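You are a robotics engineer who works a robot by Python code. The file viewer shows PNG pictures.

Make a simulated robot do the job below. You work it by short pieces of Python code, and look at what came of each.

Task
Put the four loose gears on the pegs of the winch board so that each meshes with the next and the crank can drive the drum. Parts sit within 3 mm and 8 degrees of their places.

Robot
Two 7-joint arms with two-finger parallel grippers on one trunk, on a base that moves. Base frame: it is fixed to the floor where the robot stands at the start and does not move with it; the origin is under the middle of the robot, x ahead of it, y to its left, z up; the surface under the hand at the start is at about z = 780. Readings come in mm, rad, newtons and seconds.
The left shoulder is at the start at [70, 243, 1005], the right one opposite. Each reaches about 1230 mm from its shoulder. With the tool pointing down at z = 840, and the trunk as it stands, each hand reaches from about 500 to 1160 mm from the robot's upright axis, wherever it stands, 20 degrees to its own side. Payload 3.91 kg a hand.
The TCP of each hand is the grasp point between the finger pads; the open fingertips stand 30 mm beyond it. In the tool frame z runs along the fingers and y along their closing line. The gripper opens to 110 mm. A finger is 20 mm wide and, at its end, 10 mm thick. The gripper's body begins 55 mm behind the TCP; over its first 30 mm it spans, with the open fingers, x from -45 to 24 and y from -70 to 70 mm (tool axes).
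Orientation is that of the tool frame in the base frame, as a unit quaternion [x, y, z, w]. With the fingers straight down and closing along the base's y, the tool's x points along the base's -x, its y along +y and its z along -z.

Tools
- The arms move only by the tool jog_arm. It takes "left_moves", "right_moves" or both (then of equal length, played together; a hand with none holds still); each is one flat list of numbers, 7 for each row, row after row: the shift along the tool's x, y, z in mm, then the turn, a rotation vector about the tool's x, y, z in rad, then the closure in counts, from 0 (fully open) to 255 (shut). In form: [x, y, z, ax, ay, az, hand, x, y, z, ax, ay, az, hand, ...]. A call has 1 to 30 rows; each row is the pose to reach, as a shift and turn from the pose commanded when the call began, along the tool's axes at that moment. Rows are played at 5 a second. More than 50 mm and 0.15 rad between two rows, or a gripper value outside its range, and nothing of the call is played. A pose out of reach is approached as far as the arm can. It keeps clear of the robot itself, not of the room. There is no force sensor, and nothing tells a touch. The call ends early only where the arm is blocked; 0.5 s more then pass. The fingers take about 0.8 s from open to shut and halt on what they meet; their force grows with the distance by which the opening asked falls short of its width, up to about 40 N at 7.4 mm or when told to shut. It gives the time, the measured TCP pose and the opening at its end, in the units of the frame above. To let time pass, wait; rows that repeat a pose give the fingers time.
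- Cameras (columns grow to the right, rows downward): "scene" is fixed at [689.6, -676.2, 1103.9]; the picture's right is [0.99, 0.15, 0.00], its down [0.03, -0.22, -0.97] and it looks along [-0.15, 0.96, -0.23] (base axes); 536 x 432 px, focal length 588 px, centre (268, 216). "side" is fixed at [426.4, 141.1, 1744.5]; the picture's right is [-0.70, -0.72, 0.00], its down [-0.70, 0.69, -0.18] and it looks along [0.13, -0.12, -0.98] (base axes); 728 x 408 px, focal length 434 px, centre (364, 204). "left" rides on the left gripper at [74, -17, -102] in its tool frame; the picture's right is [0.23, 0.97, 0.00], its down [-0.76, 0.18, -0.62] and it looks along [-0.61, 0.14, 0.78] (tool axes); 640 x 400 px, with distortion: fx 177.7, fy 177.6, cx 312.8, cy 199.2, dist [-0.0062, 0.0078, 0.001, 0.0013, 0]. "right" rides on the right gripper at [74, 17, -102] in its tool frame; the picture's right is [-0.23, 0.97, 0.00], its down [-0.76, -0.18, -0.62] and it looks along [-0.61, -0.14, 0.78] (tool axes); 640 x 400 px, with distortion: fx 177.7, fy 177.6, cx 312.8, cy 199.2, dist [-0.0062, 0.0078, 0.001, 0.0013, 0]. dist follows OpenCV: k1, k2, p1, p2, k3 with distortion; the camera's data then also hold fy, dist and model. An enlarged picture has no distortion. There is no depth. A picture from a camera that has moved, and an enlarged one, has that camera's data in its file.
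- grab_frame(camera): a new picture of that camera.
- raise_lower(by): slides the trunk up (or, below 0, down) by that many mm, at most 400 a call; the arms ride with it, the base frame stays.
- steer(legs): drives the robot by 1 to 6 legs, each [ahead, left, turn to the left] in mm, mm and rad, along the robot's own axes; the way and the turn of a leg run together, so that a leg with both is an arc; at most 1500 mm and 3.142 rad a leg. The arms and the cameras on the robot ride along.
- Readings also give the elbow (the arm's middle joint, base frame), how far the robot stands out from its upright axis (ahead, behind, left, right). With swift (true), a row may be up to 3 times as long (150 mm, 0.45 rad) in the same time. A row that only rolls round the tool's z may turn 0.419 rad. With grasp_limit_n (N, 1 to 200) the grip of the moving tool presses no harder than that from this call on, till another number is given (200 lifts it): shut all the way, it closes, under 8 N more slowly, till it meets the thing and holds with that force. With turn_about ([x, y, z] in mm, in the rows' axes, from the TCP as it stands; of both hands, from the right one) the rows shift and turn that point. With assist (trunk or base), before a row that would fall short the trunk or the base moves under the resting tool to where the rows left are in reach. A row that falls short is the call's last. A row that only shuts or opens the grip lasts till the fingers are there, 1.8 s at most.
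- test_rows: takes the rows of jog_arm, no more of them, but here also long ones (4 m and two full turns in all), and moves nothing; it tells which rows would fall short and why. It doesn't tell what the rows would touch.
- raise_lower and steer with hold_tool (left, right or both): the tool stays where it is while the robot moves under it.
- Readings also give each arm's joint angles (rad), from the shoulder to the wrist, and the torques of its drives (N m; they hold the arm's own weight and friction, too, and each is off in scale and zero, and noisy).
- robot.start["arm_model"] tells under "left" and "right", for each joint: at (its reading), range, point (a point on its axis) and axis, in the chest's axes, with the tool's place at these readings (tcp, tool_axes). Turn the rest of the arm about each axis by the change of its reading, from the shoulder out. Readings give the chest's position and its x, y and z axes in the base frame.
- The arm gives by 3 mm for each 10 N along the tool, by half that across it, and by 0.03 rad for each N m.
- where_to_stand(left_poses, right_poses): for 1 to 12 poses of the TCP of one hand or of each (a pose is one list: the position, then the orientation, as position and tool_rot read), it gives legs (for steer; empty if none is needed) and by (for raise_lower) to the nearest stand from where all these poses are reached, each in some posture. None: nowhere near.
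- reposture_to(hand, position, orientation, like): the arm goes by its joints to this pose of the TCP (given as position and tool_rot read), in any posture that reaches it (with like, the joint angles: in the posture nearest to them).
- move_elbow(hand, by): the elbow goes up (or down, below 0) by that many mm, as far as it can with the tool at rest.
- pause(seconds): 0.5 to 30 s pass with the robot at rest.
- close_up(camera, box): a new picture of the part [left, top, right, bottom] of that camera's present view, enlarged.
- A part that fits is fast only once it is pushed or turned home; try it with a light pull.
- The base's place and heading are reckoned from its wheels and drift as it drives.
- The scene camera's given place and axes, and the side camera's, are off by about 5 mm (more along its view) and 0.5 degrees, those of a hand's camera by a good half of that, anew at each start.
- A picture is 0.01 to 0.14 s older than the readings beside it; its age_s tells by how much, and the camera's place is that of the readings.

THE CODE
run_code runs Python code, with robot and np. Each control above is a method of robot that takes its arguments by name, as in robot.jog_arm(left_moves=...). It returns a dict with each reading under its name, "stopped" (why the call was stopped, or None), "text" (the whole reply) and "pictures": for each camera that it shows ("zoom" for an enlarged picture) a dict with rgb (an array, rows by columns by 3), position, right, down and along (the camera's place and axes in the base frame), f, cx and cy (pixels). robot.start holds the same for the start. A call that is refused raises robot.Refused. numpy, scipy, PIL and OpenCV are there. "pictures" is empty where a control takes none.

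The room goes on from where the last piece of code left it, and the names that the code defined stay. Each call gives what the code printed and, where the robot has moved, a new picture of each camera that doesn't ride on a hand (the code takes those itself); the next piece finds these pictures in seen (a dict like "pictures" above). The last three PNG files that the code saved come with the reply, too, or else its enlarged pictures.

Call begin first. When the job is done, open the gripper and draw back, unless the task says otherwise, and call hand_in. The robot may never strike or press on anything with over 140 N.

Request:
begin()

```text
The code runs in /workdir/runs/start0.
t: 0.0
left_position: [552.2, 326.3, 1117.3]
left_tool_rot: [0.0, 1.0, 0.0, 0.0]
left_width: 109.9
left_joint angles: [-0.154, 2.279, 0.504, 2.129, 2.306, -1.417, 0.745]
left_joint torques: [24.19, 31.1, 15.27, -10.29, -0.11, 0.19, -0.13]
left_elbow: [155.5, 640.5, 1361.3]
right_position: [629.6, -122.7, 1127.6]
right_tool_rot: [0.0, 1.0, -0.001, -0.001]
right_width: 110.0
right_joint angles: [1.745, 0.681, -1.136, 1.951, -1.22, 2.011, -1.761]
right_joint torques: [29.8, -6.27, 17.82, -4.12, 0.29, -0.54, 0.5]
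right_elbow: [501.6, -557.5, 1095.3]
trunk travel left (down, up): [-450.0, 490.0]
robot x, y, heading: [1.5, -3.1, 0.002]
stands out: [683.0, 270.0, 743.0, 647.0]
chest position: [7.4, 0.7, 1003.5]
chest axes: [[1.0, 0.0, -0.0076], [0.0, 1.0, -0.0011], [0.0076, 0.0011, 1.0]]
at 0 s; pictures: scene, side
```

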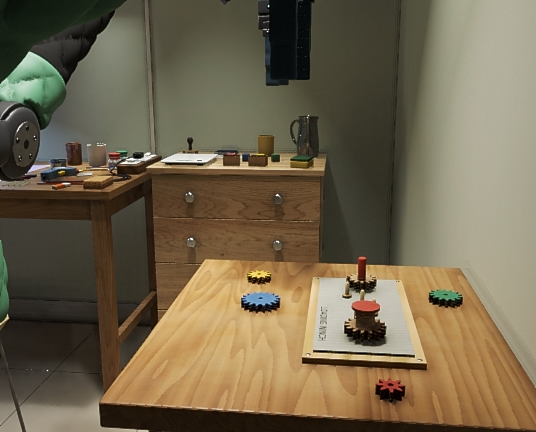

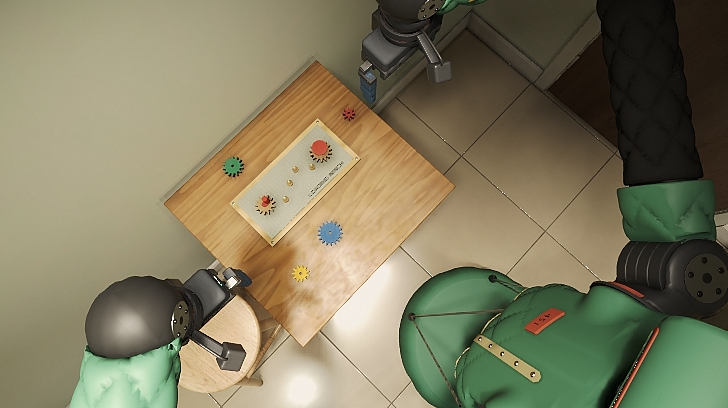

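```python
import numpy as np, cv2, json
from PIL import Image
print(robot.start.keys())
print(robot.start['arm_model'])
for k,v in robot.start['pictures'].items():
    print(k,{a:(b if a!='rgb' else b.shape) for a,b in v.items()})
def save(p,name):
    Image.fromarray(p['rgb']).save(name)
r=robot.close_up(camera='side',box=[200,90,380,290])
print(r['text'])
z1=r['pictures']['zoom']; print({a:(b if a!='rgb' else b.shape) for a,b in z1.items()}); save(z1,'z1.png')
r=robot.close_up(camera='scene',box=[230,240,480,420]); z2=r['pictures']['zoom']; save(z2,'z2.png')
r=robot.grab_frame(camera='right'); p=r['pictures']['right']; print({a:(b if a!='rgb' else b.shape) for a,b in p.items()}); save(p,'r.png')
```

```text
dict_keys(['stopped', 'text', 't', 'left_position', 'left_tool_rot', 'left_width', 'left_joint angles', 'left_joint torques', 'left_elbow', 'right_position', 'right_tool_rot', 'right_width', 'right_joint angles', 'right_joint torques', 'right_elbow', 'trunk travel left (down, up)', 'robot x, y, heading', 'stands out', 'chest position', 'chest axes', 'pictures', 'arm_model'])
{'left': {'at': [-0.15341, 2.2794, 0.50388, 2.12983, 2.30488, -1.41791, 0.74438], 'range': [[-1.15192, 2.96706], [-0.40143, 2.56563], [-2.56563, 2.56563], [0.03491, 2.51327], [-2.86234, 2.86234], [-2.00713, 2.00713], [-3.00197, 3.00197]], 'point': [[62.3, 154.8, 1.4], [62.3, 241.4, 1.5], [77.7, 364.5, 106.1], [147.6, 639.9, 358.9], [285.2, 550.8, 361.0], [532.8, 323.7, 312.6], [533.7, 323.8, 257.7]], 'axis': [[0.0, -1.0, -0.0011], [0.9894, 0.0002, -0.1452], [-0.0945, -0.7585, -0.6447], [0.3812, 0.5707, -0.7273], [-0.7295, 0.6689, 0.1425], [-0.677, -0.7359, -0.0112], [-0.0148, -0.0016, 0.9999]], 'slides': [False, False, False, False, False, False, False], 'tcp': [535.7, 324.0, 122.7], 'tool_axes':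 [[-0.9999, -0.0007, -0.0148], [-0.0007, 1.0, 0.0016], [0.0148, 0.0016, -0.9999]]}, 'right': {'at': [1.74585, 0.67981, -1.13603, 1.95198, -1.21981, 2.01044, -1.76086], 'range': [[-1.15192, 2.96706], [-0.40143, 2.56563], [-2.56563, 2.56563], [0.03491, 2.51327], [-2.86234, 2.86234], [-2.00713, 2.00713], [-3.00197, 3.00197]], 'point': [[62.3, -157.0, 1.0], [62.3, -243.6, 0.9], [186.4, -345.6, 23.8], [493.9, -557.5, 96.2], [553.3, -427.6, 176.8], [609.2, -126.1, 322.4], [610.0, -126.0, 267.4]], 'axis': [[0.0, -1.0, -0.0011], [0.1817, 0.0011, -0.9833], [0.7647, -0.6288, 0.1406], [-0.4252, -0.3284, 0.8434], [0.1649, 0.8882, 0.4289], [-0.9819, 0.1889, -0.0138], [0.0143, 0.0011, -0.9999]], 'slides': [False, False, False, False, False, False, False], 'tcp': [611.9, -125.9, 132.4], 'tool_axes': [[-0.9999, 0.0001, -0.0143], [0.0001, 1.0, 0.0011], [0.0143, 0.0011, -0.9999]]}}
scene {'position': array([ 689.6, -676.2, 1103.9]), 'right': array([0.9886, 0.1506, 0.    ]), 'down': array([ 0.0342, -0.2243, -0.9739]), 'along': array([-0.1467,  0.9628, -0.2269]), 'f': 588.5, 'cx': 268.0, 'cy': 216.0, 'age_s': 0.12, 'rgb': (432, 536, 3)}
right {'position': array([ 555.2, -106.3, 1228.6]), 'right': array([ 0.2273,  0.9738, -0.001 ]), 'down': array([ 0.7622, -0.1772,  0.6226]), 'along': array([ 0.6061, -0.1423, -0.7826]), 'f': 177.7, 'cx': 312.8, 'cy': 199.2, 'fy': 177.6, 'dist': array([-0.0062,  0.0078,  0.001 ,  0.0013,  0.    ]), 'model': 'radial', 'age_s': 0.129, 'rgb': (400, 640, 3)}
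left {'position': array([ 479.3,  310.2, 1220.1]), 'right': array([-2.285e-01,  9.736e-01,  7.000e-04]), 'down': array([0.7621, 0.1784, 0.6223]), 'along': array([ 0.6057,  0.1427, -0.7828]), 'f': 177.7, 'cx': 312.8, 'cy': 199.2, 'fy': 177.6, 'dist': array([-0.0062,  0.0078,  0.001 ,  0.0013,  0.    ]), 'model': 'radial', 'age_s': 0.126, 'rgb': (400, 640, 3)}
side {'position': array([ 426.4,  141.1, 1744.5]), 'right': array([-0.6981, -0.716 ,  0.    ]), 'down': array([-0.7047,  0.687 , -0.177 ]), 'along': array([ 0.1268, -0.1236, -0.9842]), 'f': 434.2, 'cx': 364.0, 'cy': 204.0, 'age_s': 0.112, 'rgb': (408, 728, 3)}
2.04 times; it has an f, cx and cy of its own
{'position': array([ 426.4,  141.1, 1744.5]), 'right': array([-0.6981, -0.716 ,  0.    ]), 'down': array([-0.7047,  0.687 , -0.177 ]), 'along': array([ 0.1268, -0.1236, -0.9842]), 'f': 885.7, 'cx': 515.0, 'cy': 232.6, 'age_s': 0.112, 'rgb': (408, 728, 3)}
{'position': array([ 555.2, -106.3, 1228.6]), 'right': array([ 0.2273,  0.9738, -0.001 ]), 'down': array([ 0.7622, -0.1772,  0.6226]), 'along': array([ 0.6061, -0.1423, -0.7826]), 'f': 177.7, 'cx': 312.8, 'cy': 199.2, 'fy': 177.6, 'dist': array([-0.0062,  0.0078,  0.001 ,  0.0013,  0.    ]), 'model': 'radial', 'age_s': 0.129, 'rgb': (400, 640, 3)}
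at 0 s; pictures: z1.png, z2.png, r.png
```

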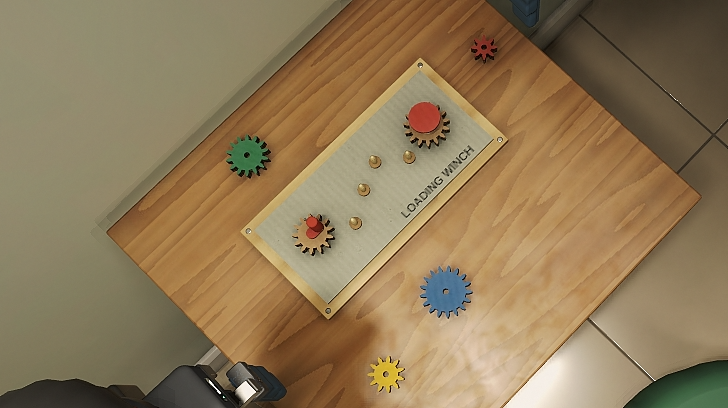

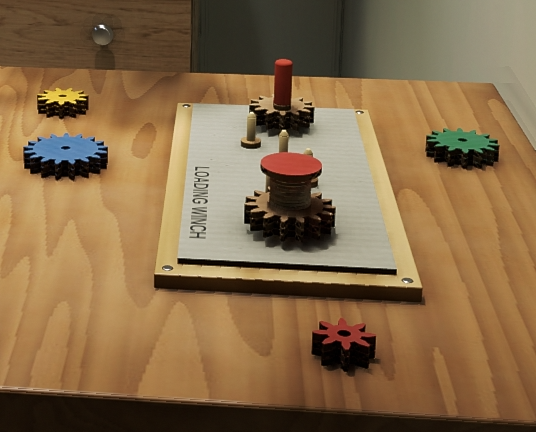

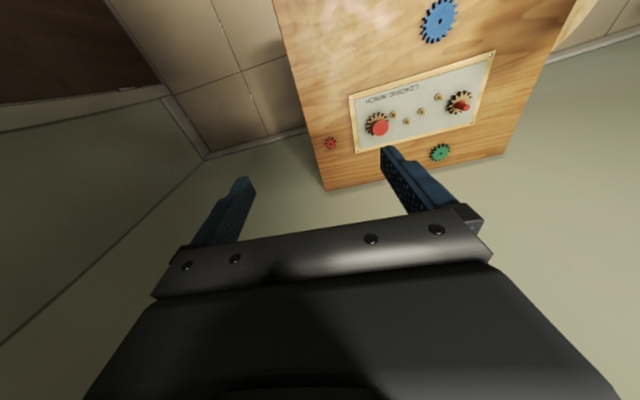

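```python
def zoom(cam,box,name=None):
    r=robot.close_up(camera=cam,box=[float(b) for b in box]); p=r['pictures']['zoom']
    if name: save(p,name)
    return p
A=zoom('side',[233,134,354,214],'a.png')
B=zoom('side',[255,215,376,285],'b.png')
C=zoom('scene',[320,250,410,350],'c.png')
for p in (A,B,C): print(p['f'],p['cx'],p['cy'])
```

```text
2214.2 723.5 357.0
2530.5 646.7 -64.1
2542.3 -151.0 -146.9
at 0 s; pictures: a.png, b.png, c.png
```

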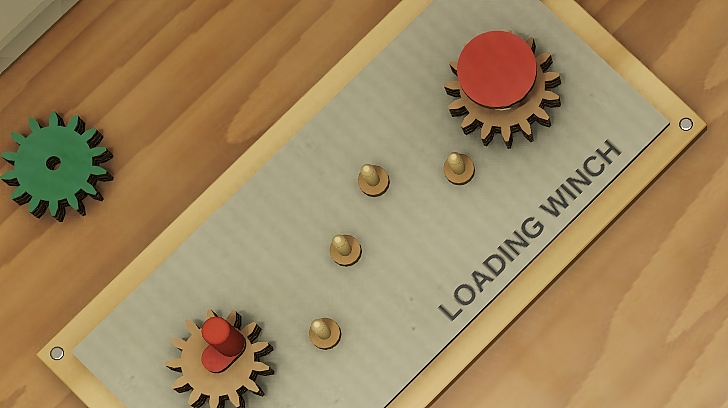

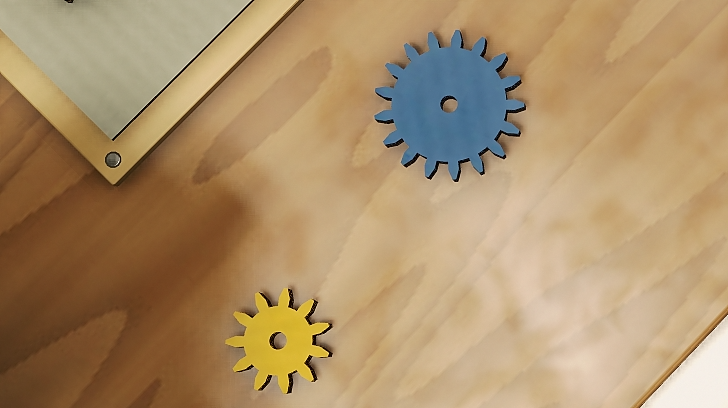

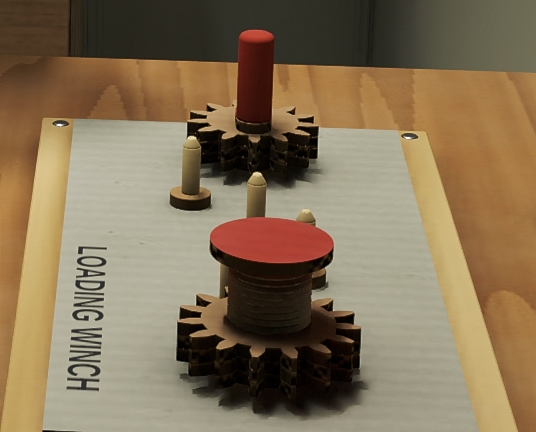

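```python
def ray(p,u,v):
    if 'dist' in p and p['dist'] is not None:
        K=np.array([[p['f'],0,p['cx']],[0,p.get('fy',p['f']),p['cy']],[0,0,1]])
        x,y=cv2.undistortPoints(np.array([[[u,v]]],float),K,np.array(p['dist'],float))[0,0]
    else:
        x=(u-p['cx'])/p['f']; y=(v-p['cy'])/p.get('fy',p['f'])
    d=x*np.array(p['right'])+y*np.array(p['down'])+np.array(p['along'])
    return np.array(p['position'],float), d/np.linalg.norm(d)
def onz(p,u,v,z):
    o,d=ray(p,u,v); return o+d*(z-o[2])/d[2]
def tri(obs):
    Am=np.zeros((3,3));b=np.zeros(3)
    rs=[ray(*o) for o in obs]
    for o,d in rs:
        M=np.eye(3)-np.outer(d,d);Am+=M;b+=M@o
    X=np.linalg.solve(Am,b)
    return X,[round(float(np.linalg.norm(np.cross(X-o,d))),2) for o,d in rs]
def proj(p,X):
    X=np.array(X,float)-p['position']
    z=X@p['along']
    return np.stack([p['cx']+p['f']*(X@p['right'])/z, p['cy']+p.get('fy',p['f'])*(X@p['down'])/z],-1)
np.set_printoptions(precision=2,suppress=True,linewidth=150)
print('blue',tri([(B,449,104),(z2,66,147)]))
print('yellow',tri([(B,278,340),(z2,63,96)]))
print('green',tri([(A,54,163),(z2,462,141)]))
print('red',tri([(z1,484,48),(z2,344,333)]))
print('peg1 tip',tri([(A,316,326),(C,191,138)]))
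print('peg2 tip',tri([(A,337,242),(C,257,174)]))
print('peg3 tip',tri([(A,366,170),(C,306,211)]))
print('peg1 base',tri([(A,325,332),(C,190,193)]))
print('drum top',tri([(A,497,69),(C,272,240)]))
print('crank top',tri([(A,216,330),(C,256,33)]))
for nm,(u,v) in dict(p1=(325,333),p2=(345,250),p3=(373,180),p4=(459,168)).items(): print(nm,onz(A,u,v,795))
D=zoom('side',[245,185,305,225],'a.png')
E=zoom('side',[290,100,370,170],'b.png')
F=zoom('scene',[360,365,420,410],'c.png')
```

```text
blue (array([556.23, 120.35, 793.24]), [1.36, 1.36])
yellow (array([536.59, 226.35, 793.09]), [1.22, 1.22])
green (array([822.42, 173.26, 792.18]), [2.91, 2.91])
red (array([ 729.42, -102.24,  790.76]), [2.77, 2.77])
peg1 tip (array([679.12, 139.95, 816.96]), [2.15, 2.15])
peg2 tip (array([700.49, 108.65, 816.71]), [2.55, 2.55])
peg3 tip (array([715.35,  78.04, 816.59]), [2.57, 2.57])
peg1 base (array([679.48, 138.91, 797.86]), [2.05, 2.05])
drum top (array([703.71,   8.82, 833.69]), [2.52, 2.52])
crank top (array([699.47, 170.73, 845.13]), [2.44, 2.44])
p1 [677.8  138.99 795.  ]
p2 [699.08 107.62 795.  ]
p3 [713.82  77.3  795.  ]
p4 [691.28  46.34 795.  ]
at 0 s; pictures: a.png, b.png, c.png
```

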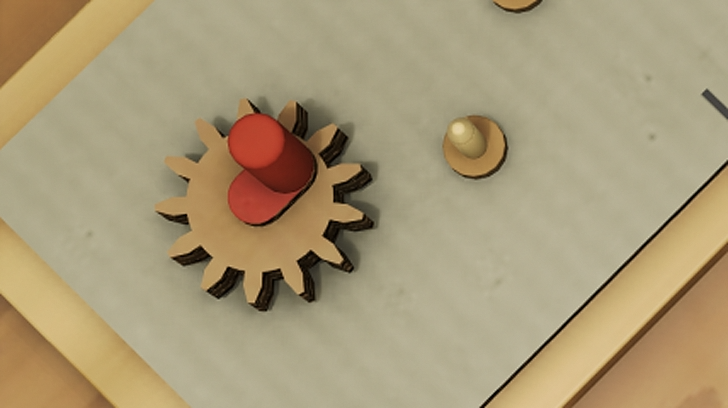

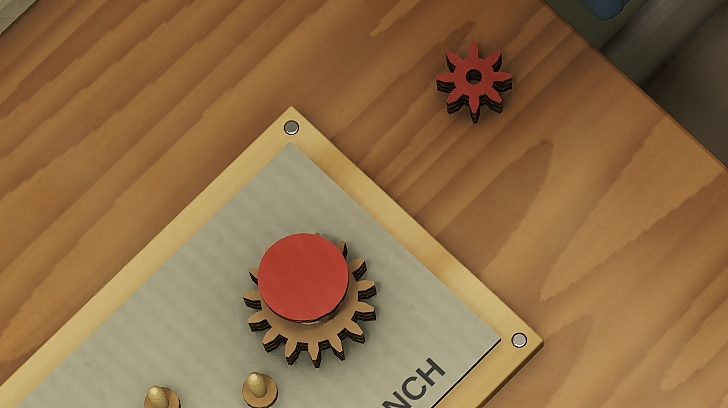

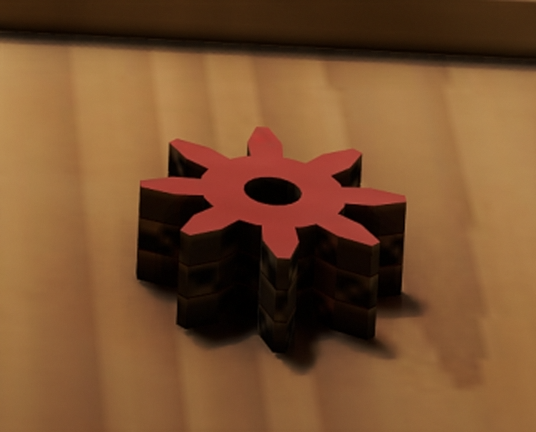

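```python
from scipy.spatial.transform import Rotation as Rot
print('table far corners',onz(z1,107,231,780),onz(robot.start['pictures']['side'],316,60,780),'near',onz(robot.start['pictures']['side'],454,186,780),onz(robot.start['pictures']['side'],304,346,780))
print('room corner',onz(robot.start['pictures']['side'],468,28,0), onz(robot.start['pictures']['side'],398,98,0))
R0=np.diag([-1.,1,-1])
def Ryaw(deg): return Rot.from_euler('z',deg,degrees=True).as_matrix()@R0
state={'last':robot.start}
def meas(h,r=None):
    r=r or state['last']
    return np.array(r[h+'_position'],float),Rot.from_quat(r[h+'_tool_rot']).as_matrix()
cmd={h:list(meas(h)) for h in('left','right')}
cmd['left'][1]=Ryaw(0);cmd['right'][1]=Ryaw(0)
grip={'left':0,'right':0}
def yawof(R): 
    return np.degrees(np.arctan2(-R[0,1],R[1,1]))
def mkrows(h,P,R,g=None,step=30,astep=0.12,hold=0):
    p0,r0=cmd[h]
    dp=r0.T@(np.array(P,float)-p0); rv=Rot.from_matrix(r0.T@R).as_rotvec()
    n=int(max(1,np.ceil(np.linalg.norm(dp)/step),np.ceil(np.linalg.norm(rv)/astep)))
    g=grip[h] if g is None else g
    rows=[list(dp*k/n)+list(rv*k/n)+[g] for k in range(1,n+1)]
    rows+= [rows[-1]]*hold
    return rows
def flat(rows): return [float(x) for r in rows for x in r]
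def go(h,P=None,R=None,g=None,step=30,astep=0.12,hold=0,quiet=False,**kw):
    P=cmd[h][0] if P is None else np.array(P,float)
    R=cmd[h][1] if R is None else (Ryaw(R) if np.isscalar(R) else R)
    rows=mkrows(h,P,R,g,step,astep,hold)
    assert len(rows)<=30,len(rows)
    r=robot.jog_arm(**{h+'_moves':flat(rows)},**kw)
    state['last']=r
    if g is not None: grip[h]=g
    p,Rm=meas(h)
    if r['stopped']:
        print('STOPPED',r['stopped'],r['text']); cmd[h]=[p,Rm]
        raise RuntimeError('stopped')
    cmd[h]=[P.copy(),R.copy()]
    if not quiet: print(h,'at',p,'err',p-P,'rot err deg',np.degrees(Rot.from_matrix(Rm@R.T).as_rotvec()),'w',r[h+'_width'],'t',r['t'])
    return r
print(robot.test_rows(right_moves=flat(mkrows('right',[560,-380,1128],Ryaw(0))))['text'])
for yw in(90,-90):
  print(yw,robot.test_rows(left_moves=flat(mkrows('left',[690,90,950],Ryaw(yw))))['text'])
```

```text
table far corners [867.2  342.05 780.  ] [ 882.53 -142.66  780.  ] near [ 437.57 -155.59  780.  ] [419.74 326.22 780.  ]
room corner [ 895.26 -955.49    0.  ] [ 879.07 -502.91    0.  ]
every row is in reach
90 every row is in reach
-90 every row is in reach
at 0 s; pictures: scene, side
```

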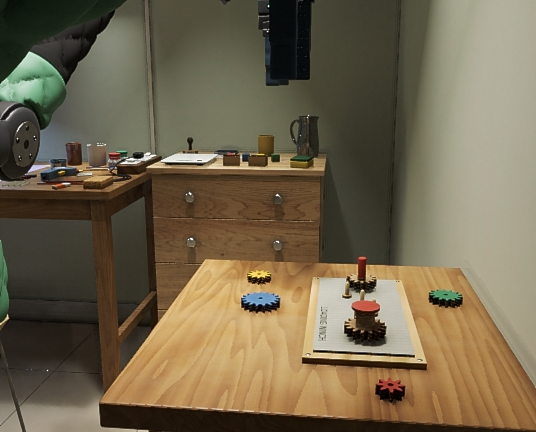

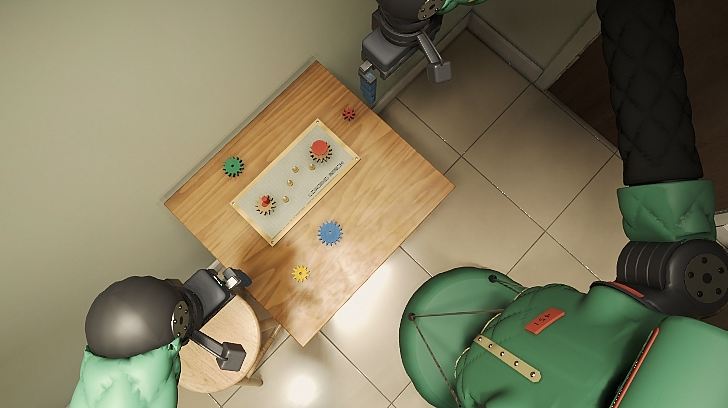

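```python
def zoom_at(cam,X,mag=6,name=None,base=None):
    base=base or robot.grab_frame(camera=cam)['pictures'][cam]
    H,W=base['rgb'].shape[:2]
    u,v=proj(base,X)
    w,h=W/mag,H/mag
    l=min(max(u-w/2,0),W-w); t=min(max(v-h/2,0),H-h)
    return zoom(cam,[l,t,l+w,t+h],name)
G0=dict(blue=[556,120,792],yellow=[537,226,792],green=[822,173,792],red=[729,-102,792],crank=[708,175,810],drum=[704,9,810],mid=[697,92,800])
ref={}
for cam in('side','scene'):
    for k,X in G0.items(): ref[cam,k]=zoom_at(cam,X,base=robot.start['pictures'][cam])
go('right',[540,-330,1140],0)
go('left',[640,110,960],0)
r=robot.grab_frame(camera='left'); save(r['pictures']['left'],'a.png')
print(state['last']['text'])
```

```text
right at [ 537.3 -333.  1142. ] err [-2.7 -3.   2. ] rot err deg [0.   0.11 0.  ] w 110.0 t 2.8
left at [640.2 109.9 960.8] err [ 0.2 -0.1  0.8] rot err deg [0.   0.11 0.  ] w 109.9 t 5.9
t: 5.9
left_position: [640.2, 109.9, 960.8]
left_tool_rot: [0.0, 1.0, 0.0, -0.001]
left_width: 109.9
left_joint angles: [-0.801, 2.513, 0.965, 2.07, 2.073, -1.227, 1.164]
left_joint torques: [43.05, 11.01, 17.47, -7.33, -0.07, 0.16, -0.14]
left_elbow: [410.1, 535.8, 1308.2]
right_position: [536.8, -333.3, 1141.8]
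right_tool_rot: [0.0, 1.0, 0.0, -0.001]
right_width: 110.0
right_joint angles: [2.044, 1.147, -1.389, 2.124, -1.056, 1.965, -2.042]
right_joint torques: [18.76, -17.51, 15.41, -5.83, 0.28, -0.32, 0.38]
right_elbow: [294.9, -722.1, 1127.2]
left joints allow a turn about the tool's z of: [4.189, -1.745]
trunk travel left (down, up): [-450.0, 490.0]
robot x, y, heading: [1.5, -3.1, 0.002]
stands out: [700.0, 270.0, 629.0, 809.0]
chest position: [7.4, -2.0, 1003.2]
chest axes: [[1.0, -0.0001, -0.0078], [0.0001, 1.0, 0.0015], [0.0078, -0.0015, 1.0]]
at 6 s; pictures: scene, side, a.png
```

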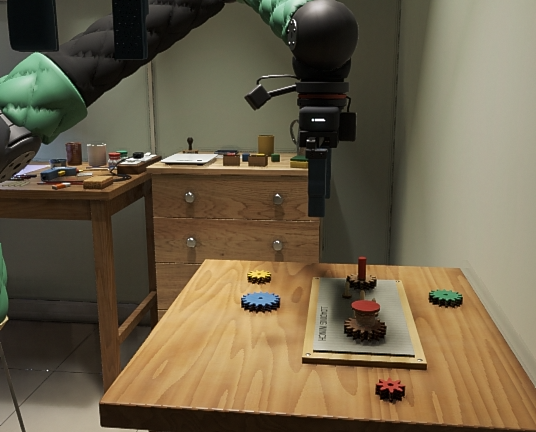

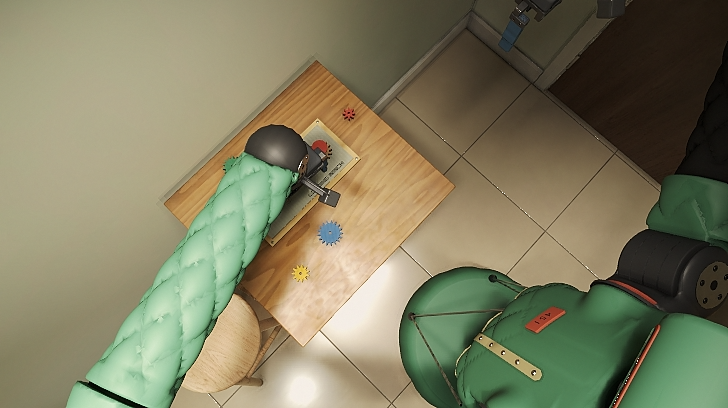

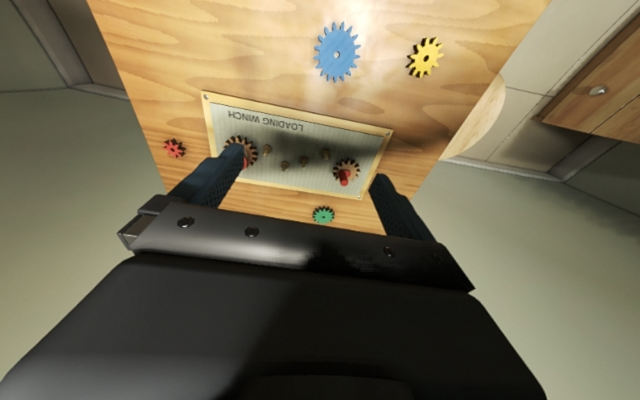

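```python
def projd(p,X):
    X=np.atleast_2d(np.array(X,float))-p['position']
    Xc=np.stack([X@p['right'],X@p['down'],X@p['along']],-1)
    K=np.array([[p['f'],0,p['cx']],[0,p.get('fy',p['f']),p['cy']],[0,0,1]])
    d=np.array(p.get('dist',np.zeros(5)),float)
    return cv2.projectPoints(Xc,np.zeros(3),np.zeros(3),K,d)[0][:,0,:]
def zoom_at(cam,X,mag=6,name=None,base=None):
    base=base or robot.grab_frame(camera=cam)['pictures'][cam]
    H,W=base['rgb'].shape[:2]
    u,v=projd(base,X)[0]
    w,h=W/mag,H/mag
    l=min(max(u-w/2,0),W-w); t=min(max(v-h/2,0),H-h)
    return zoom(cam,[l,t,l+w,t+h],name)
b=robot.grab_frame(camera='left')['pictures']['left']
p=zoom_at('left',G0['mid'],6,'a.png',b); print({a:(x if a!='rgb' else x.shape) for a,x in p.items()})
p=zoom_at('left',G0['blue'],6,'b.png',b); print(proj(p,G0['blue']))
p=zoom_at('left',G0['crank'],6,'c.png',b)
```

```text
{'position': array([ 565.1,   92.7, 1062.6]), 'right': array([-0.23,  0.97,  0.  ]), 'down': array([0.76, 0.18, 0.62]), 'along': array([ 0.61,  0.14, -0.78]), 'f': 1052.4, 'cx': 434.9, 'cy': 431.2, 'age_s': 0.129, 'rgb': (397, 640, 3)}
[320.34 197.34]
at 6 s; pictures: a.png, b.png, c.png
```

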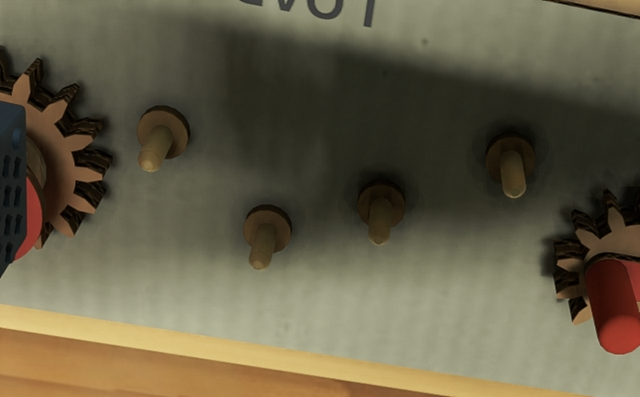

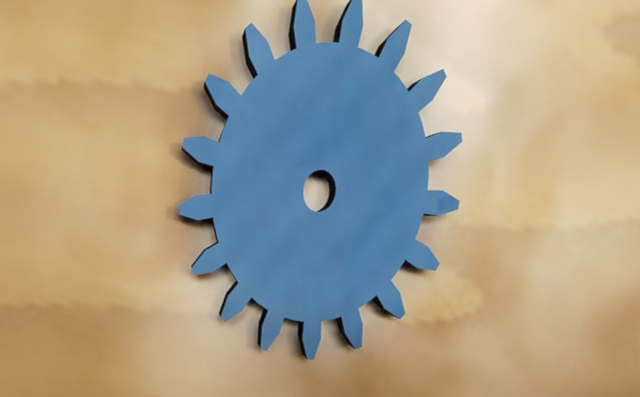

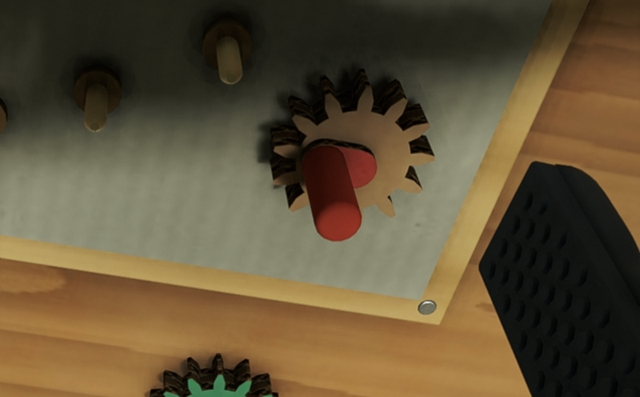

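```python
RAD=dict(blue=28.5,yellow=19.5,green=24,red=15,crank=26,drum=28,mid=60,drumtop=18)
def zoom_obj(cam,X,rad,base,margin=6,zs=(-12,10),name=None):
    a=np.linspace(0,2*np.pi,16,endpoint=False)
    pts=np.array([[X[0]+(rad+margin)*np.cos(t),X[1]+(rad+margin)*np.sin(t),X[2]+dz] for t in a for dz in zs])
    if ((pts-base['position'])@base['along']).min()<20: return None
    uv=projd(base,pts); H,W=base['rgb'].shape[:2]
    c=projd(base,X)[0]
    if not(5<c[0]<W-5 and 5<c[1]<H-5): return None
    l,t=uv.min(0);r_,b_=uv.max(0)
    s=max((r_-l)/W,(b_-t)/H,1/6.); s=min(s,0.9)
    w,h=W*s,H*s
    l=min(max((l+r_)/2-w/2,0),W-w); t=min(max((t+b_)/2-h/2,0),H-h)
    return zoom(cam,[l,t,l+w,t+h],name)
views=[]
def capture(keys=('blue','yellow','green','red','crank','drum','mid')):
    r=robot.grab_frame(camera='left'); b=r['pictures']['left']
    v=dict(base=b,pose=meas('left'),z={})
    for k in keys:
        try:
            p=zoom_obj('left',G0[k],RAD[k],b,zs=(-12,26) if k in('drum','mid') else (-12,5))
        except robot.Refused as e:
            print(k,e);p=None
        if p is not None: v['z'][k]=p
    views.append(v); return v
def Rt(yaw,tx=0,ty=0): # tilt about tool axes
    return Ryaw(yaw)@Rot.from_rotvec(np.radians([tx,ty,0])).as_matrix()
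capture()
for P,R in [([600,170,900],Rt(0)),([730,100,910],Rt(0)),([690,60,910],Rt(50)),([620,130,900],Rt(70)),([700,90,910],Rt(-45)),([700,70,900],Rt(-90)),([600,140,900],Rt(-90))]:
    go('left',P,R); robot.pause(seconds=0.5); state['last']=robot.pause(seconds=0.5); capture()
def sheet(ims,cols,name,scale=0.5):
    ims=[cv2.resize(i,(int(640*scale),int(400*scale)),interpolation=cv2.INTER_AREA) for i in ims]
    while len(ims)%cols: ims.append(np.zeros_like(ims[0]))
    Image.fromarray(np.vstack([np.hstack(ims[i:i+cols]) for i in range(0,len(ims),cols)])).save(name)
sheet([v['base']['rgb'] for v in views],3,'a.png',0.7)
print(state['last']['text'])
```

```text
left at [601.  168.1 902.3] err [ 1.  -1.9  2.3] rot err deg [0. 0. 0.] w 109.9 t 7.2
left at [729.2  98.9 911.9] err [-0.8 -1.1  1.9] rot err deg [0.   0.11 0.  ] w 109.9 t 9.7
left at [689.5  60.1 911.4] err [-0.5  0.1  1.4] rot err deg [ 0.26 -0.01  0.16] w 109.9 t 13.5
left at [620.2 128.  899.7] err [ 0.2 -2.  -0.3] rot err deg [ 0.19  0.13 -0.04] w 109.9 t 15.9
left at [700.3  89.1 910. ] err [ 0.3 -0.9  0. ] rot err deg [ 0.09  0.21 -0.03] w 109.9 t 20.6
left at [700.   68.7 902.8] err [ 0.  -1.3  2.8] rot err deg [ 0.16  0.   -0.  ] w 109.9 t 23.4
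left at [600.  138.1 900.8] err [ 0.  -1.9  0.8] rot err deg [0.16 0.   0.16] w 109.9 t 25.9
t: 26.9
left_position: [600.2, 137.7, 900.9]
left_tool_rot: [0.706, 0.708, 0.001, -0.002]
left_width: 109.9
left_joint angles: [-0.946, 2.389, 1.049, 2.199, 1.897, -1.269, -0.29]
left_joint torques: [42.03, 11.24, 18.1, -4.77, -0.14, 0.11, -0.15]
left_elbow: [420.7, 589.0, 1231.5]
right_position: [537.8, -333.6, 1141.2]
right_tool_rot: [0.0, 1.0, 0.0, -0.001]
right_width: 110.0
right_joint angles: [2.056, 1.148, -1.403, 2.124, -1.056, 1.962, -2.046]
right_joint torques: [18.43, -17.95, 15.58, -6.18, 0.3, -0.49, 0.46]
right_elbow: [290.5, -720.3, 1127.2]
trunk travel left (down, up): [-450.0, 490.0]
robot x, y, heading: [1.5, -3.1, 0.002]
stands out: [670.0, 270.0, 681.0, 809.0]
chest position: [7.7, -1.8, 1002.8]
chest axes: [[1.0, 0.0, -0.0077], [0.0, 1.0, 0.0013], [0.0077, -0.0013, 1.0]]
at 27 s; pictures: scene, side, a.png
```

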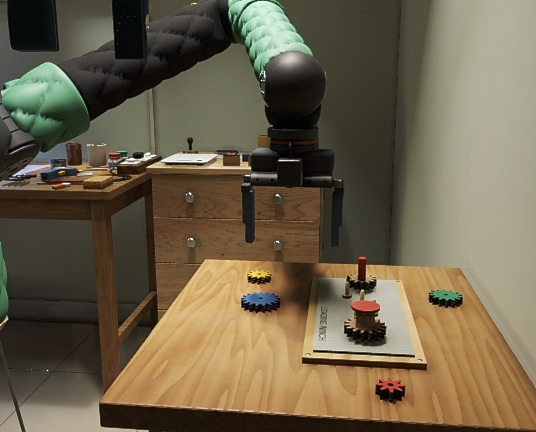

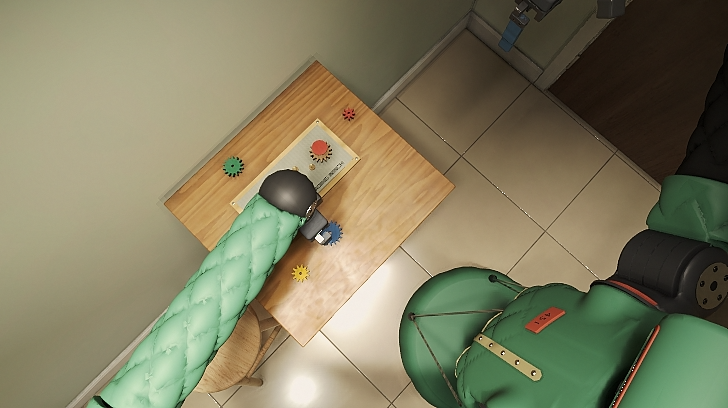

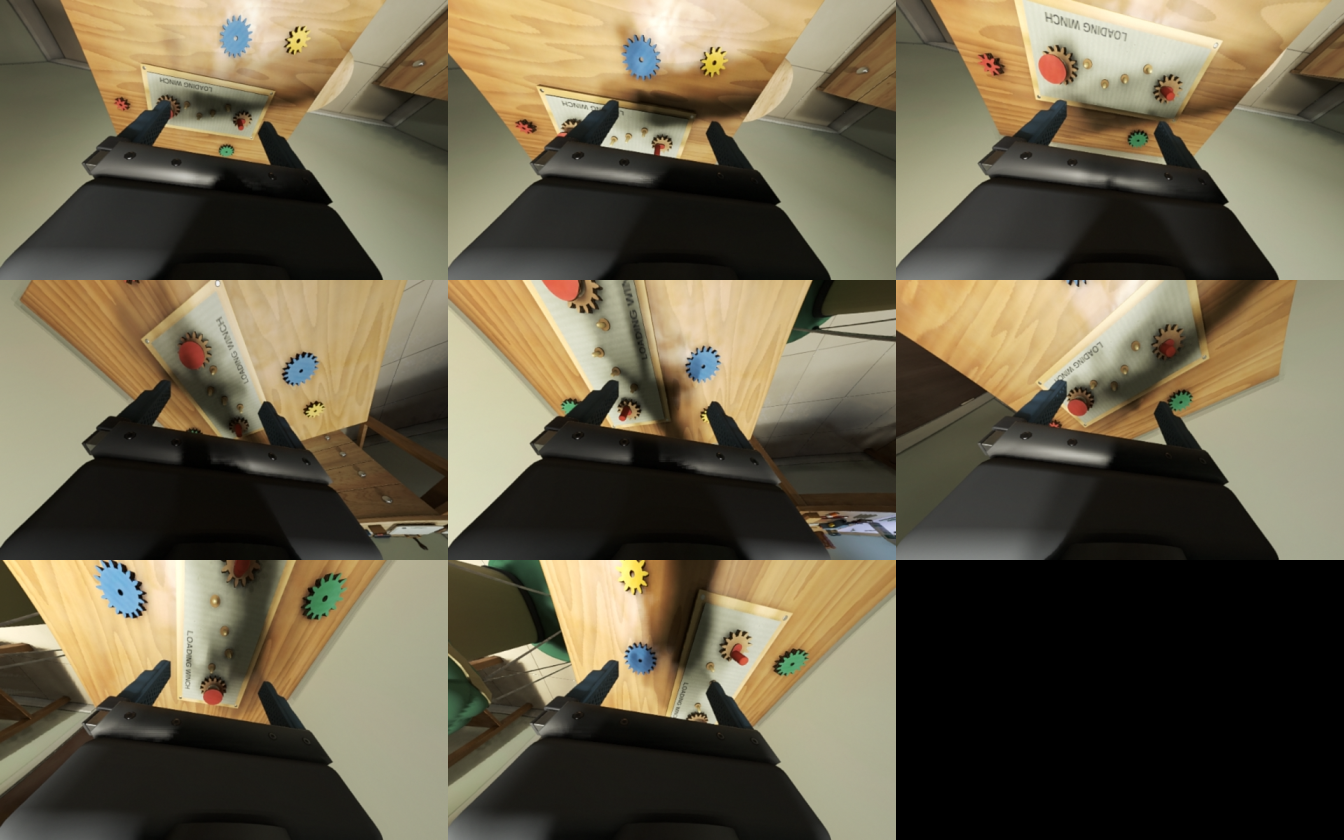

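```python
for P,R in [([640,150,930],Rt(-90,0,-22)),([660,110,930],Rt(-90,22,0)),([680,110,930],Rt(-90,-22,0)),([680,110,930],Rt(-60,0,20)),([725,-70,900],Rt(-60)),([710,40,890],Rt(-90))]:
    go('left',P,R); state['last']=robot.pause(seconds=0.8); capture()
sheet([v['base']['rgb'] for v in views[8:]],3,'a.png',0.7)
sheet([v['z'][k]['rgb'] for k in('blue','green') for v in views if k in v['z']],6,'b.png',0.36)
sheet([v['z'][k]['rgb'] for k in('yellow','red','drum') for v in views if k in v['z']],6,'c.png',0.36)
print(state['last']['text'])
```

```text
left at [639.7 149.3 932.5] err [-0.3 -0.7  2.5] rot err deg [ 0.24 -0.06  0.09] w 109.9 t 28.2
left at [659.  110.2 930.7] err [-1.   0.2  0.7] rot err deg [ 0.24  0.25 -0.05] w 109.9 t 30.4
left at [679.8 108.4 931.1] err [-0.2 -1.6  1.1] rot err deg [-0.11 -0.1   0.14] w 109.9 t 33.1
left at [679.6 110.9 931.9] err [-0.4  0.9  1.9] rot err deg [-0.46 -1.13 -1.32] w 109.9 t 35.8
left at [679.5 110.1 930.9] err [-45.5 180.1  30.9] rot err deg [16.51  8.81 -1.28] w 109.9 t 37.1
left at [666.5 218.4 954.3] err [-43.5 178.4  64.3] rot err deg [16.27  8.95 -0.98] w 109.9 t 39.4
t: 40.2
left_position: [666.4, 216.6, 956.3]
left_tool_rot: [0.703, 0.692, 0.047, -0.156]
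left_width: 109.9
left_joint angles: [-0.935, 2.414, 1.044, 1.976, 1.965, -1.658, -0.511]
left_joint torques: [45.57, 12.5, 19.34, -5.97, -0.14, -0.24, -0.13]
left_elbow: [420.6, 577.7, 1241.9]
right_position: [538.3, -332.5, 1140.9]
right_tool_rot: [0.0, 1.0, 0.0, -0.001]
right_width: 110.0
right_joint angles: [2.054, 1.152, -1.405, 2.128, -1.058, 1.96, -2.046]
right_joint torques: [18.32, -18.02, 15.56, -5.97, 0.36, -0.44, 0.48]
right_elbow: [290.7, -723.0, 1130.7]
trunk travel left (down, up): [-450.0, 490.0]
robot x, y, heading: [1.5, -3.1, 0.002]
stands out: [755.0, 270.0, 670.0, 809.0]
chest position: [7.9, -1.0, 1004.8]
chest axes: [[1.0, 0.0001, -0.0081], [-0.0001, 1.0, 0.0013], [0.0081, -0.0013, 1.0]]
at 40 s; pictures: scene, side, a.png, b.png, c.png
```

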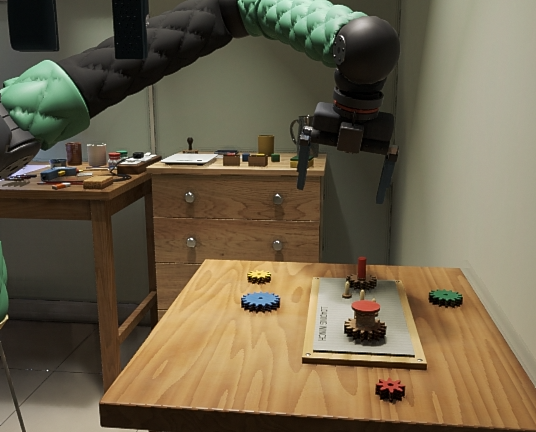

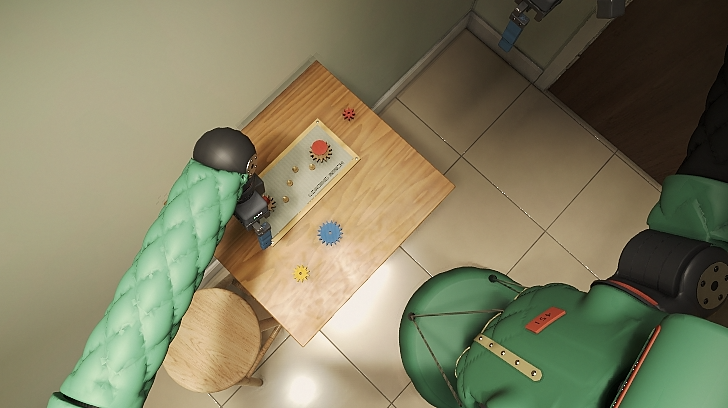

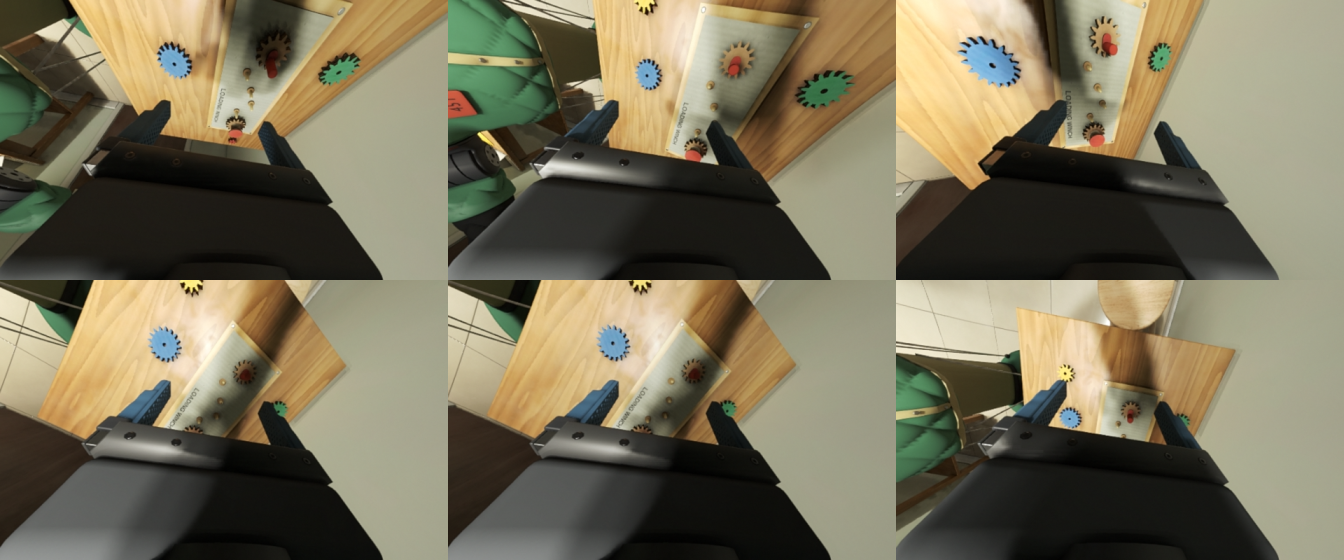

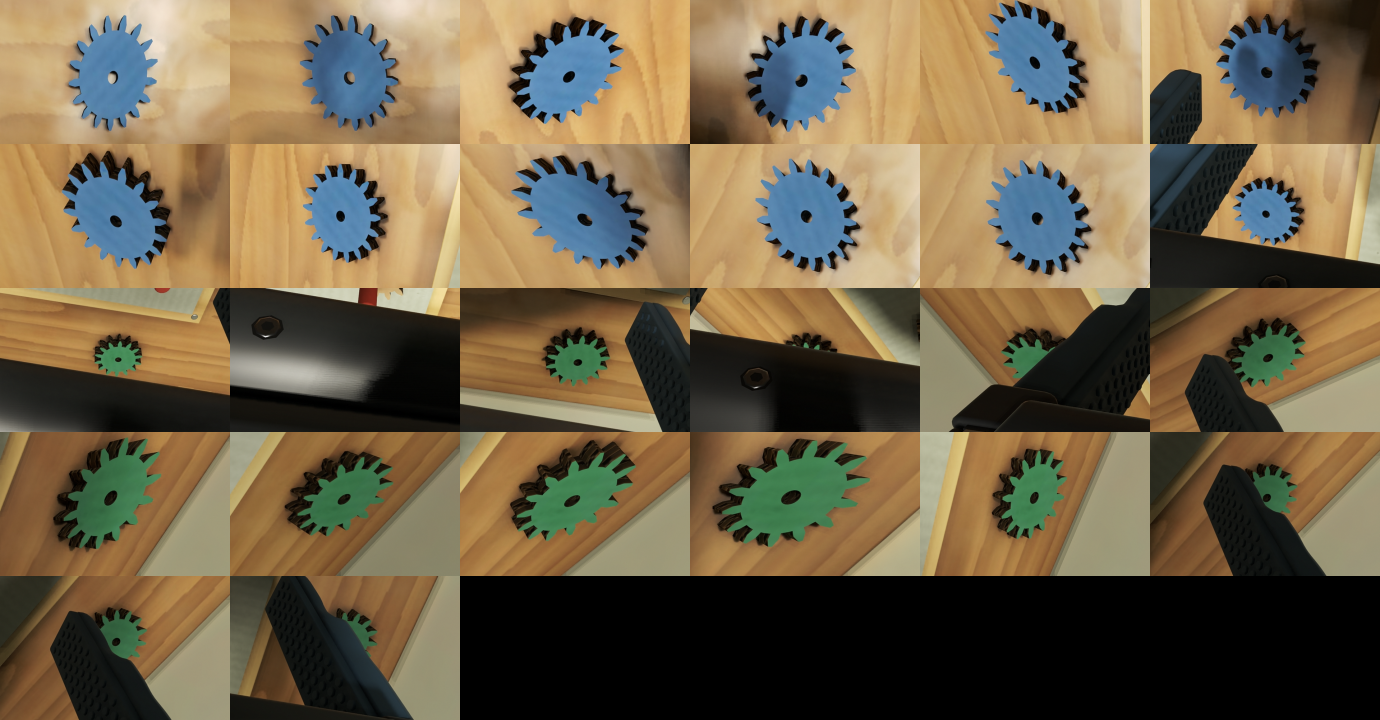

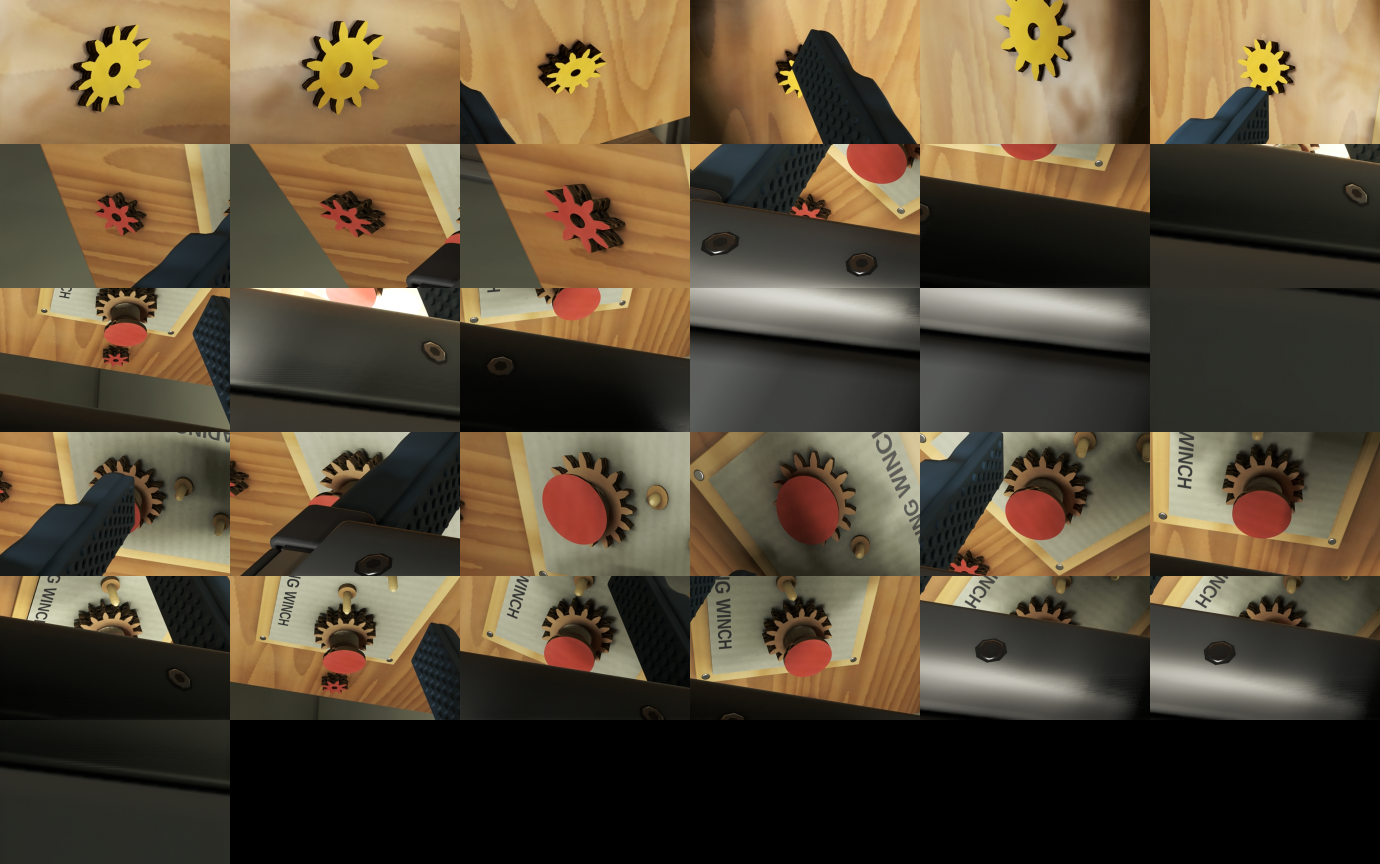

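```python
def sync(h='left'):
    p,Rm=meas(h); cmd[h]=[p,Rm]
def go(h,P=None,R=None,g=None,step=30,astep=0.12,hold=0,quiet=False,tol=6,test=True,**kw):
    P=cmd[h][0] if P is None else np.array(P,float)
    R=cmd[h][1] if R is None else (Ryaw(R) if np.isscalar(R) else R)
    rows=mkrows(h,P,R,g,step,astep,hold)
    assert len(rows)<=30,len(rows)
    if test:
        t=robot.test_rows(**{h+'_moves':flat(rows)})['text']
        if 'every row is in reach' not in t: print(t); raise RuntimeError('reach')
    r=robot.jog_arm(**{h+'_moves':flat(rows)},**kw)
    state['last']=r
    if g is not None: grip[h]=g
    p,Rm=meas(h)
    re=np.degrees(Rot.from_matrix(Rm@R.T).as_rotvec())
    if r['stopped'] or np.linalg.norm(p-P)>tol or np.linalg.norm(re)>2.5:
        print('STOPPED/SHORT',r['stopped'],r['text']); sync(h)
        raise RuntimeError('stopped')
    cmd[h]=[P.copy(),R.copy()]
    extra=[l for l in r['text'].split('\n') if not l.startswith(('t:','left_','right_','trunk travel','robot x','stands out','chest ','left joints allow','right joints allow'))]
    if not quiet: print(h,'at',p,'err',p-P,'rot err deg',re,'w',r[h+'_width'],'t',r['t'],extra if extra else '')
    return r
sync()
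for P,y in [([690,100,930],-90),([725,-70,900],-60),([729,-102,815],-60),([729,-102,815],0),([822,173,815],0),([537,226,815],-90),([556,120,815],-90),([691,46,830],-90)]:
    print(P,y,robot.test_rows(left_moves=flat(mkrows('left',P,Ryaw(y))))['text'])
```

```text
[690, 100, 930] -90 every row is in reach
[725, -70, 900] -60 left hand would fall short: row 5, 6, 7, 8, 9, 10 (row 5: joint 1, 2 at its end (1 is at the shoulder); short by 10.0 mm and 0.017 rad; another posture of the arm reaches the last pose; with assist the robot looks for a place from which the rows are in reach)
[729, -102, 815] -60 left hand would fall short: row 5, 6, 7, 8, 9, 10, 11, 12 (row 5: joint 1, 2 at its end (1 is at the shoulder); short by 9.0 mm and 0.017 rad; another posture of the arm reaches the last pose; with assist the robot looks for a place from which the rows are in reach)
[729, -102, 815] 0 left hand would fall short: row 6, 7, 8, 9, 10, 11, 12, 13, 14 (row 6: joint 1, 2 at its end (1 is at the shoulder); short by 13.0 mm and 0.052 rad; another posture of the arm reaches the last pose; with assist the robot looks for a place from which the rows are in reach)
[822, 173, 815] 0 every row is in reach
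[537, 226, 815] -90 every row is in reach
[556, 120, 815] -90 every row is in reach
[691, 46, 830] -90 left hand would fall short: row 7, 8 (row 7: joint 1, 2 at its end (1 is at the shoulder); short by 6.0 mm and 0.0 rad; another posture of the arm reaches the last pose; with assist the robot looks for a place from which the rows are in reach)
at 40 s; pictures: scene, side
```

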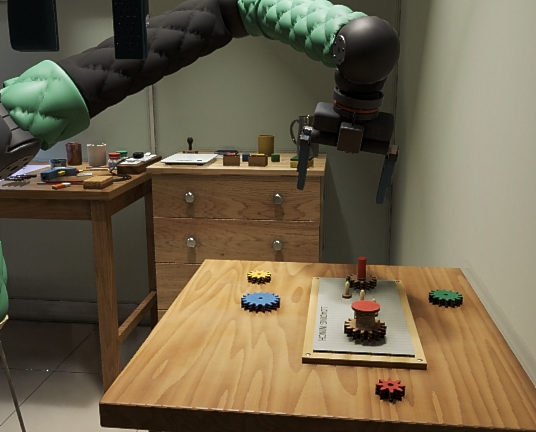

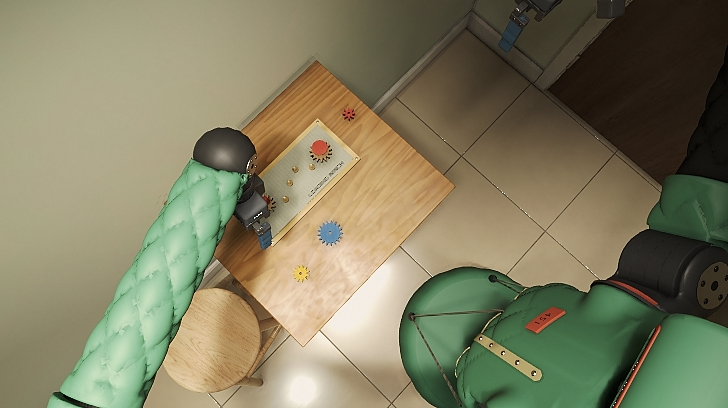

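```python
AM=robot.start['arm_model']
def fk(h,q,r=None):
    r=r or state['last']; m=AM[h]
    T=np.eye(4); pts=[]
    for i in range(7):
        a=np.array(m['axis'][i]);a/=np.linalg.norm(a); p=np.array(m['point'][i])
        pts.append((T@np.r_[p,1])[:3])
        Ri=Rot.from_rotvec(a*(q[i]-m['at'][i])).as_matrix()
        Ti=np.eye(4);Ti[:3,:3]=Ri;Ti[:3,3]=p-Ri@p
        T=T@Ti
    Cx=np.array(r['chest axes']).T; c=np.array(r['chest position'])
    tcp=c+Cx@(T@np.r_[m['tcp'],1])[:3]; Rm=Cx@T[:3,:3]@np.array(m['tool_axes']).T
    return tcp,Rm,np.array([c+Cx@p for p in pts])
q=state['last']['left_joint angles']; print(fk('left',q)[0],fk('left',q)[2][3])
from scipy.optimize import least_squares
def ik(h,P,R,q0,elb=None):
    rg=np.array(AM[h]['range'])
    def f(q):
        t,Rm,pts=fk(h,q)
        e=np.r_[(t-P),300*Rot.from_matrix(Rm@R.T).as_rotvec(),0.3*(q-q0)]
        if elb is not None: e=np.r_[e,0.05*(pts[3][2]-elb)]
        return e
    s=least_squares(f,np.clip(q0,rg[:,0]+.02,rg[:,1]-.02),bounds=(rg[:,0]+.01,rg[:,1]-.01))
    return s.x,np.linalg.norm(s.fun[:6]),fk(h,s.x)[2][3]
rng=np.random.default_rng(0); rg=np.array(AM['left']['range'])
seenq=[]
for i in range(40):
    s,e,el=ik('left',np.array([620,200,1000.]),Ryaw(-60),rng.uniform(rg[:,0],rg[:,1]),elb=1200)
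    if e<0.5 and all(np.abs(s-x).max()>0.3 for x in seenq): seenq.append(s); print(s,round(e,2),el)
for P,y in [([729,-102,815],-60),([822,173,815],0),([537,226,815],-90),([556,120,815],-90),([691,46,830],-90),([678,139,830],-90)]:
    print(P,y,robot.test_rows(right_moves=flat(mkrows('right',P,Ryaw(y),step=50)))['text'])
```

```text
[659.07 216.29 961.01] [ 423.49  575.52 1244.22]
[-0.98  2.25  1.25  2.1   1.96 -1.52  0.09] 0.0 [ 380.97  639.69 1200.55]
[ 2.16  0.9  -1.89  2.1   1.96 -1.52  0.1 ] 0.0 [ 381.26  639.87 1199.69]
[729, -102, 815] -60 every row is in reach
[822, 173, 815] 0 every row is in reach
[537, 226, 815] -90 every row is in reach
[556, 120, 815] -90 every row is in reach
[691, 46, 830] -90 every row is in reach
[678, 139, 830] -90 right hand would fall short: row 14 (row 14: the arm would meet the other arm; short by 40.0 mm and 0.105 rad; the last pose is in reach with the trunk moved by 100.0 mm; with assist the robot looks for a place from which the rows are in reach)
at 40 s; pictures: scene, side
```

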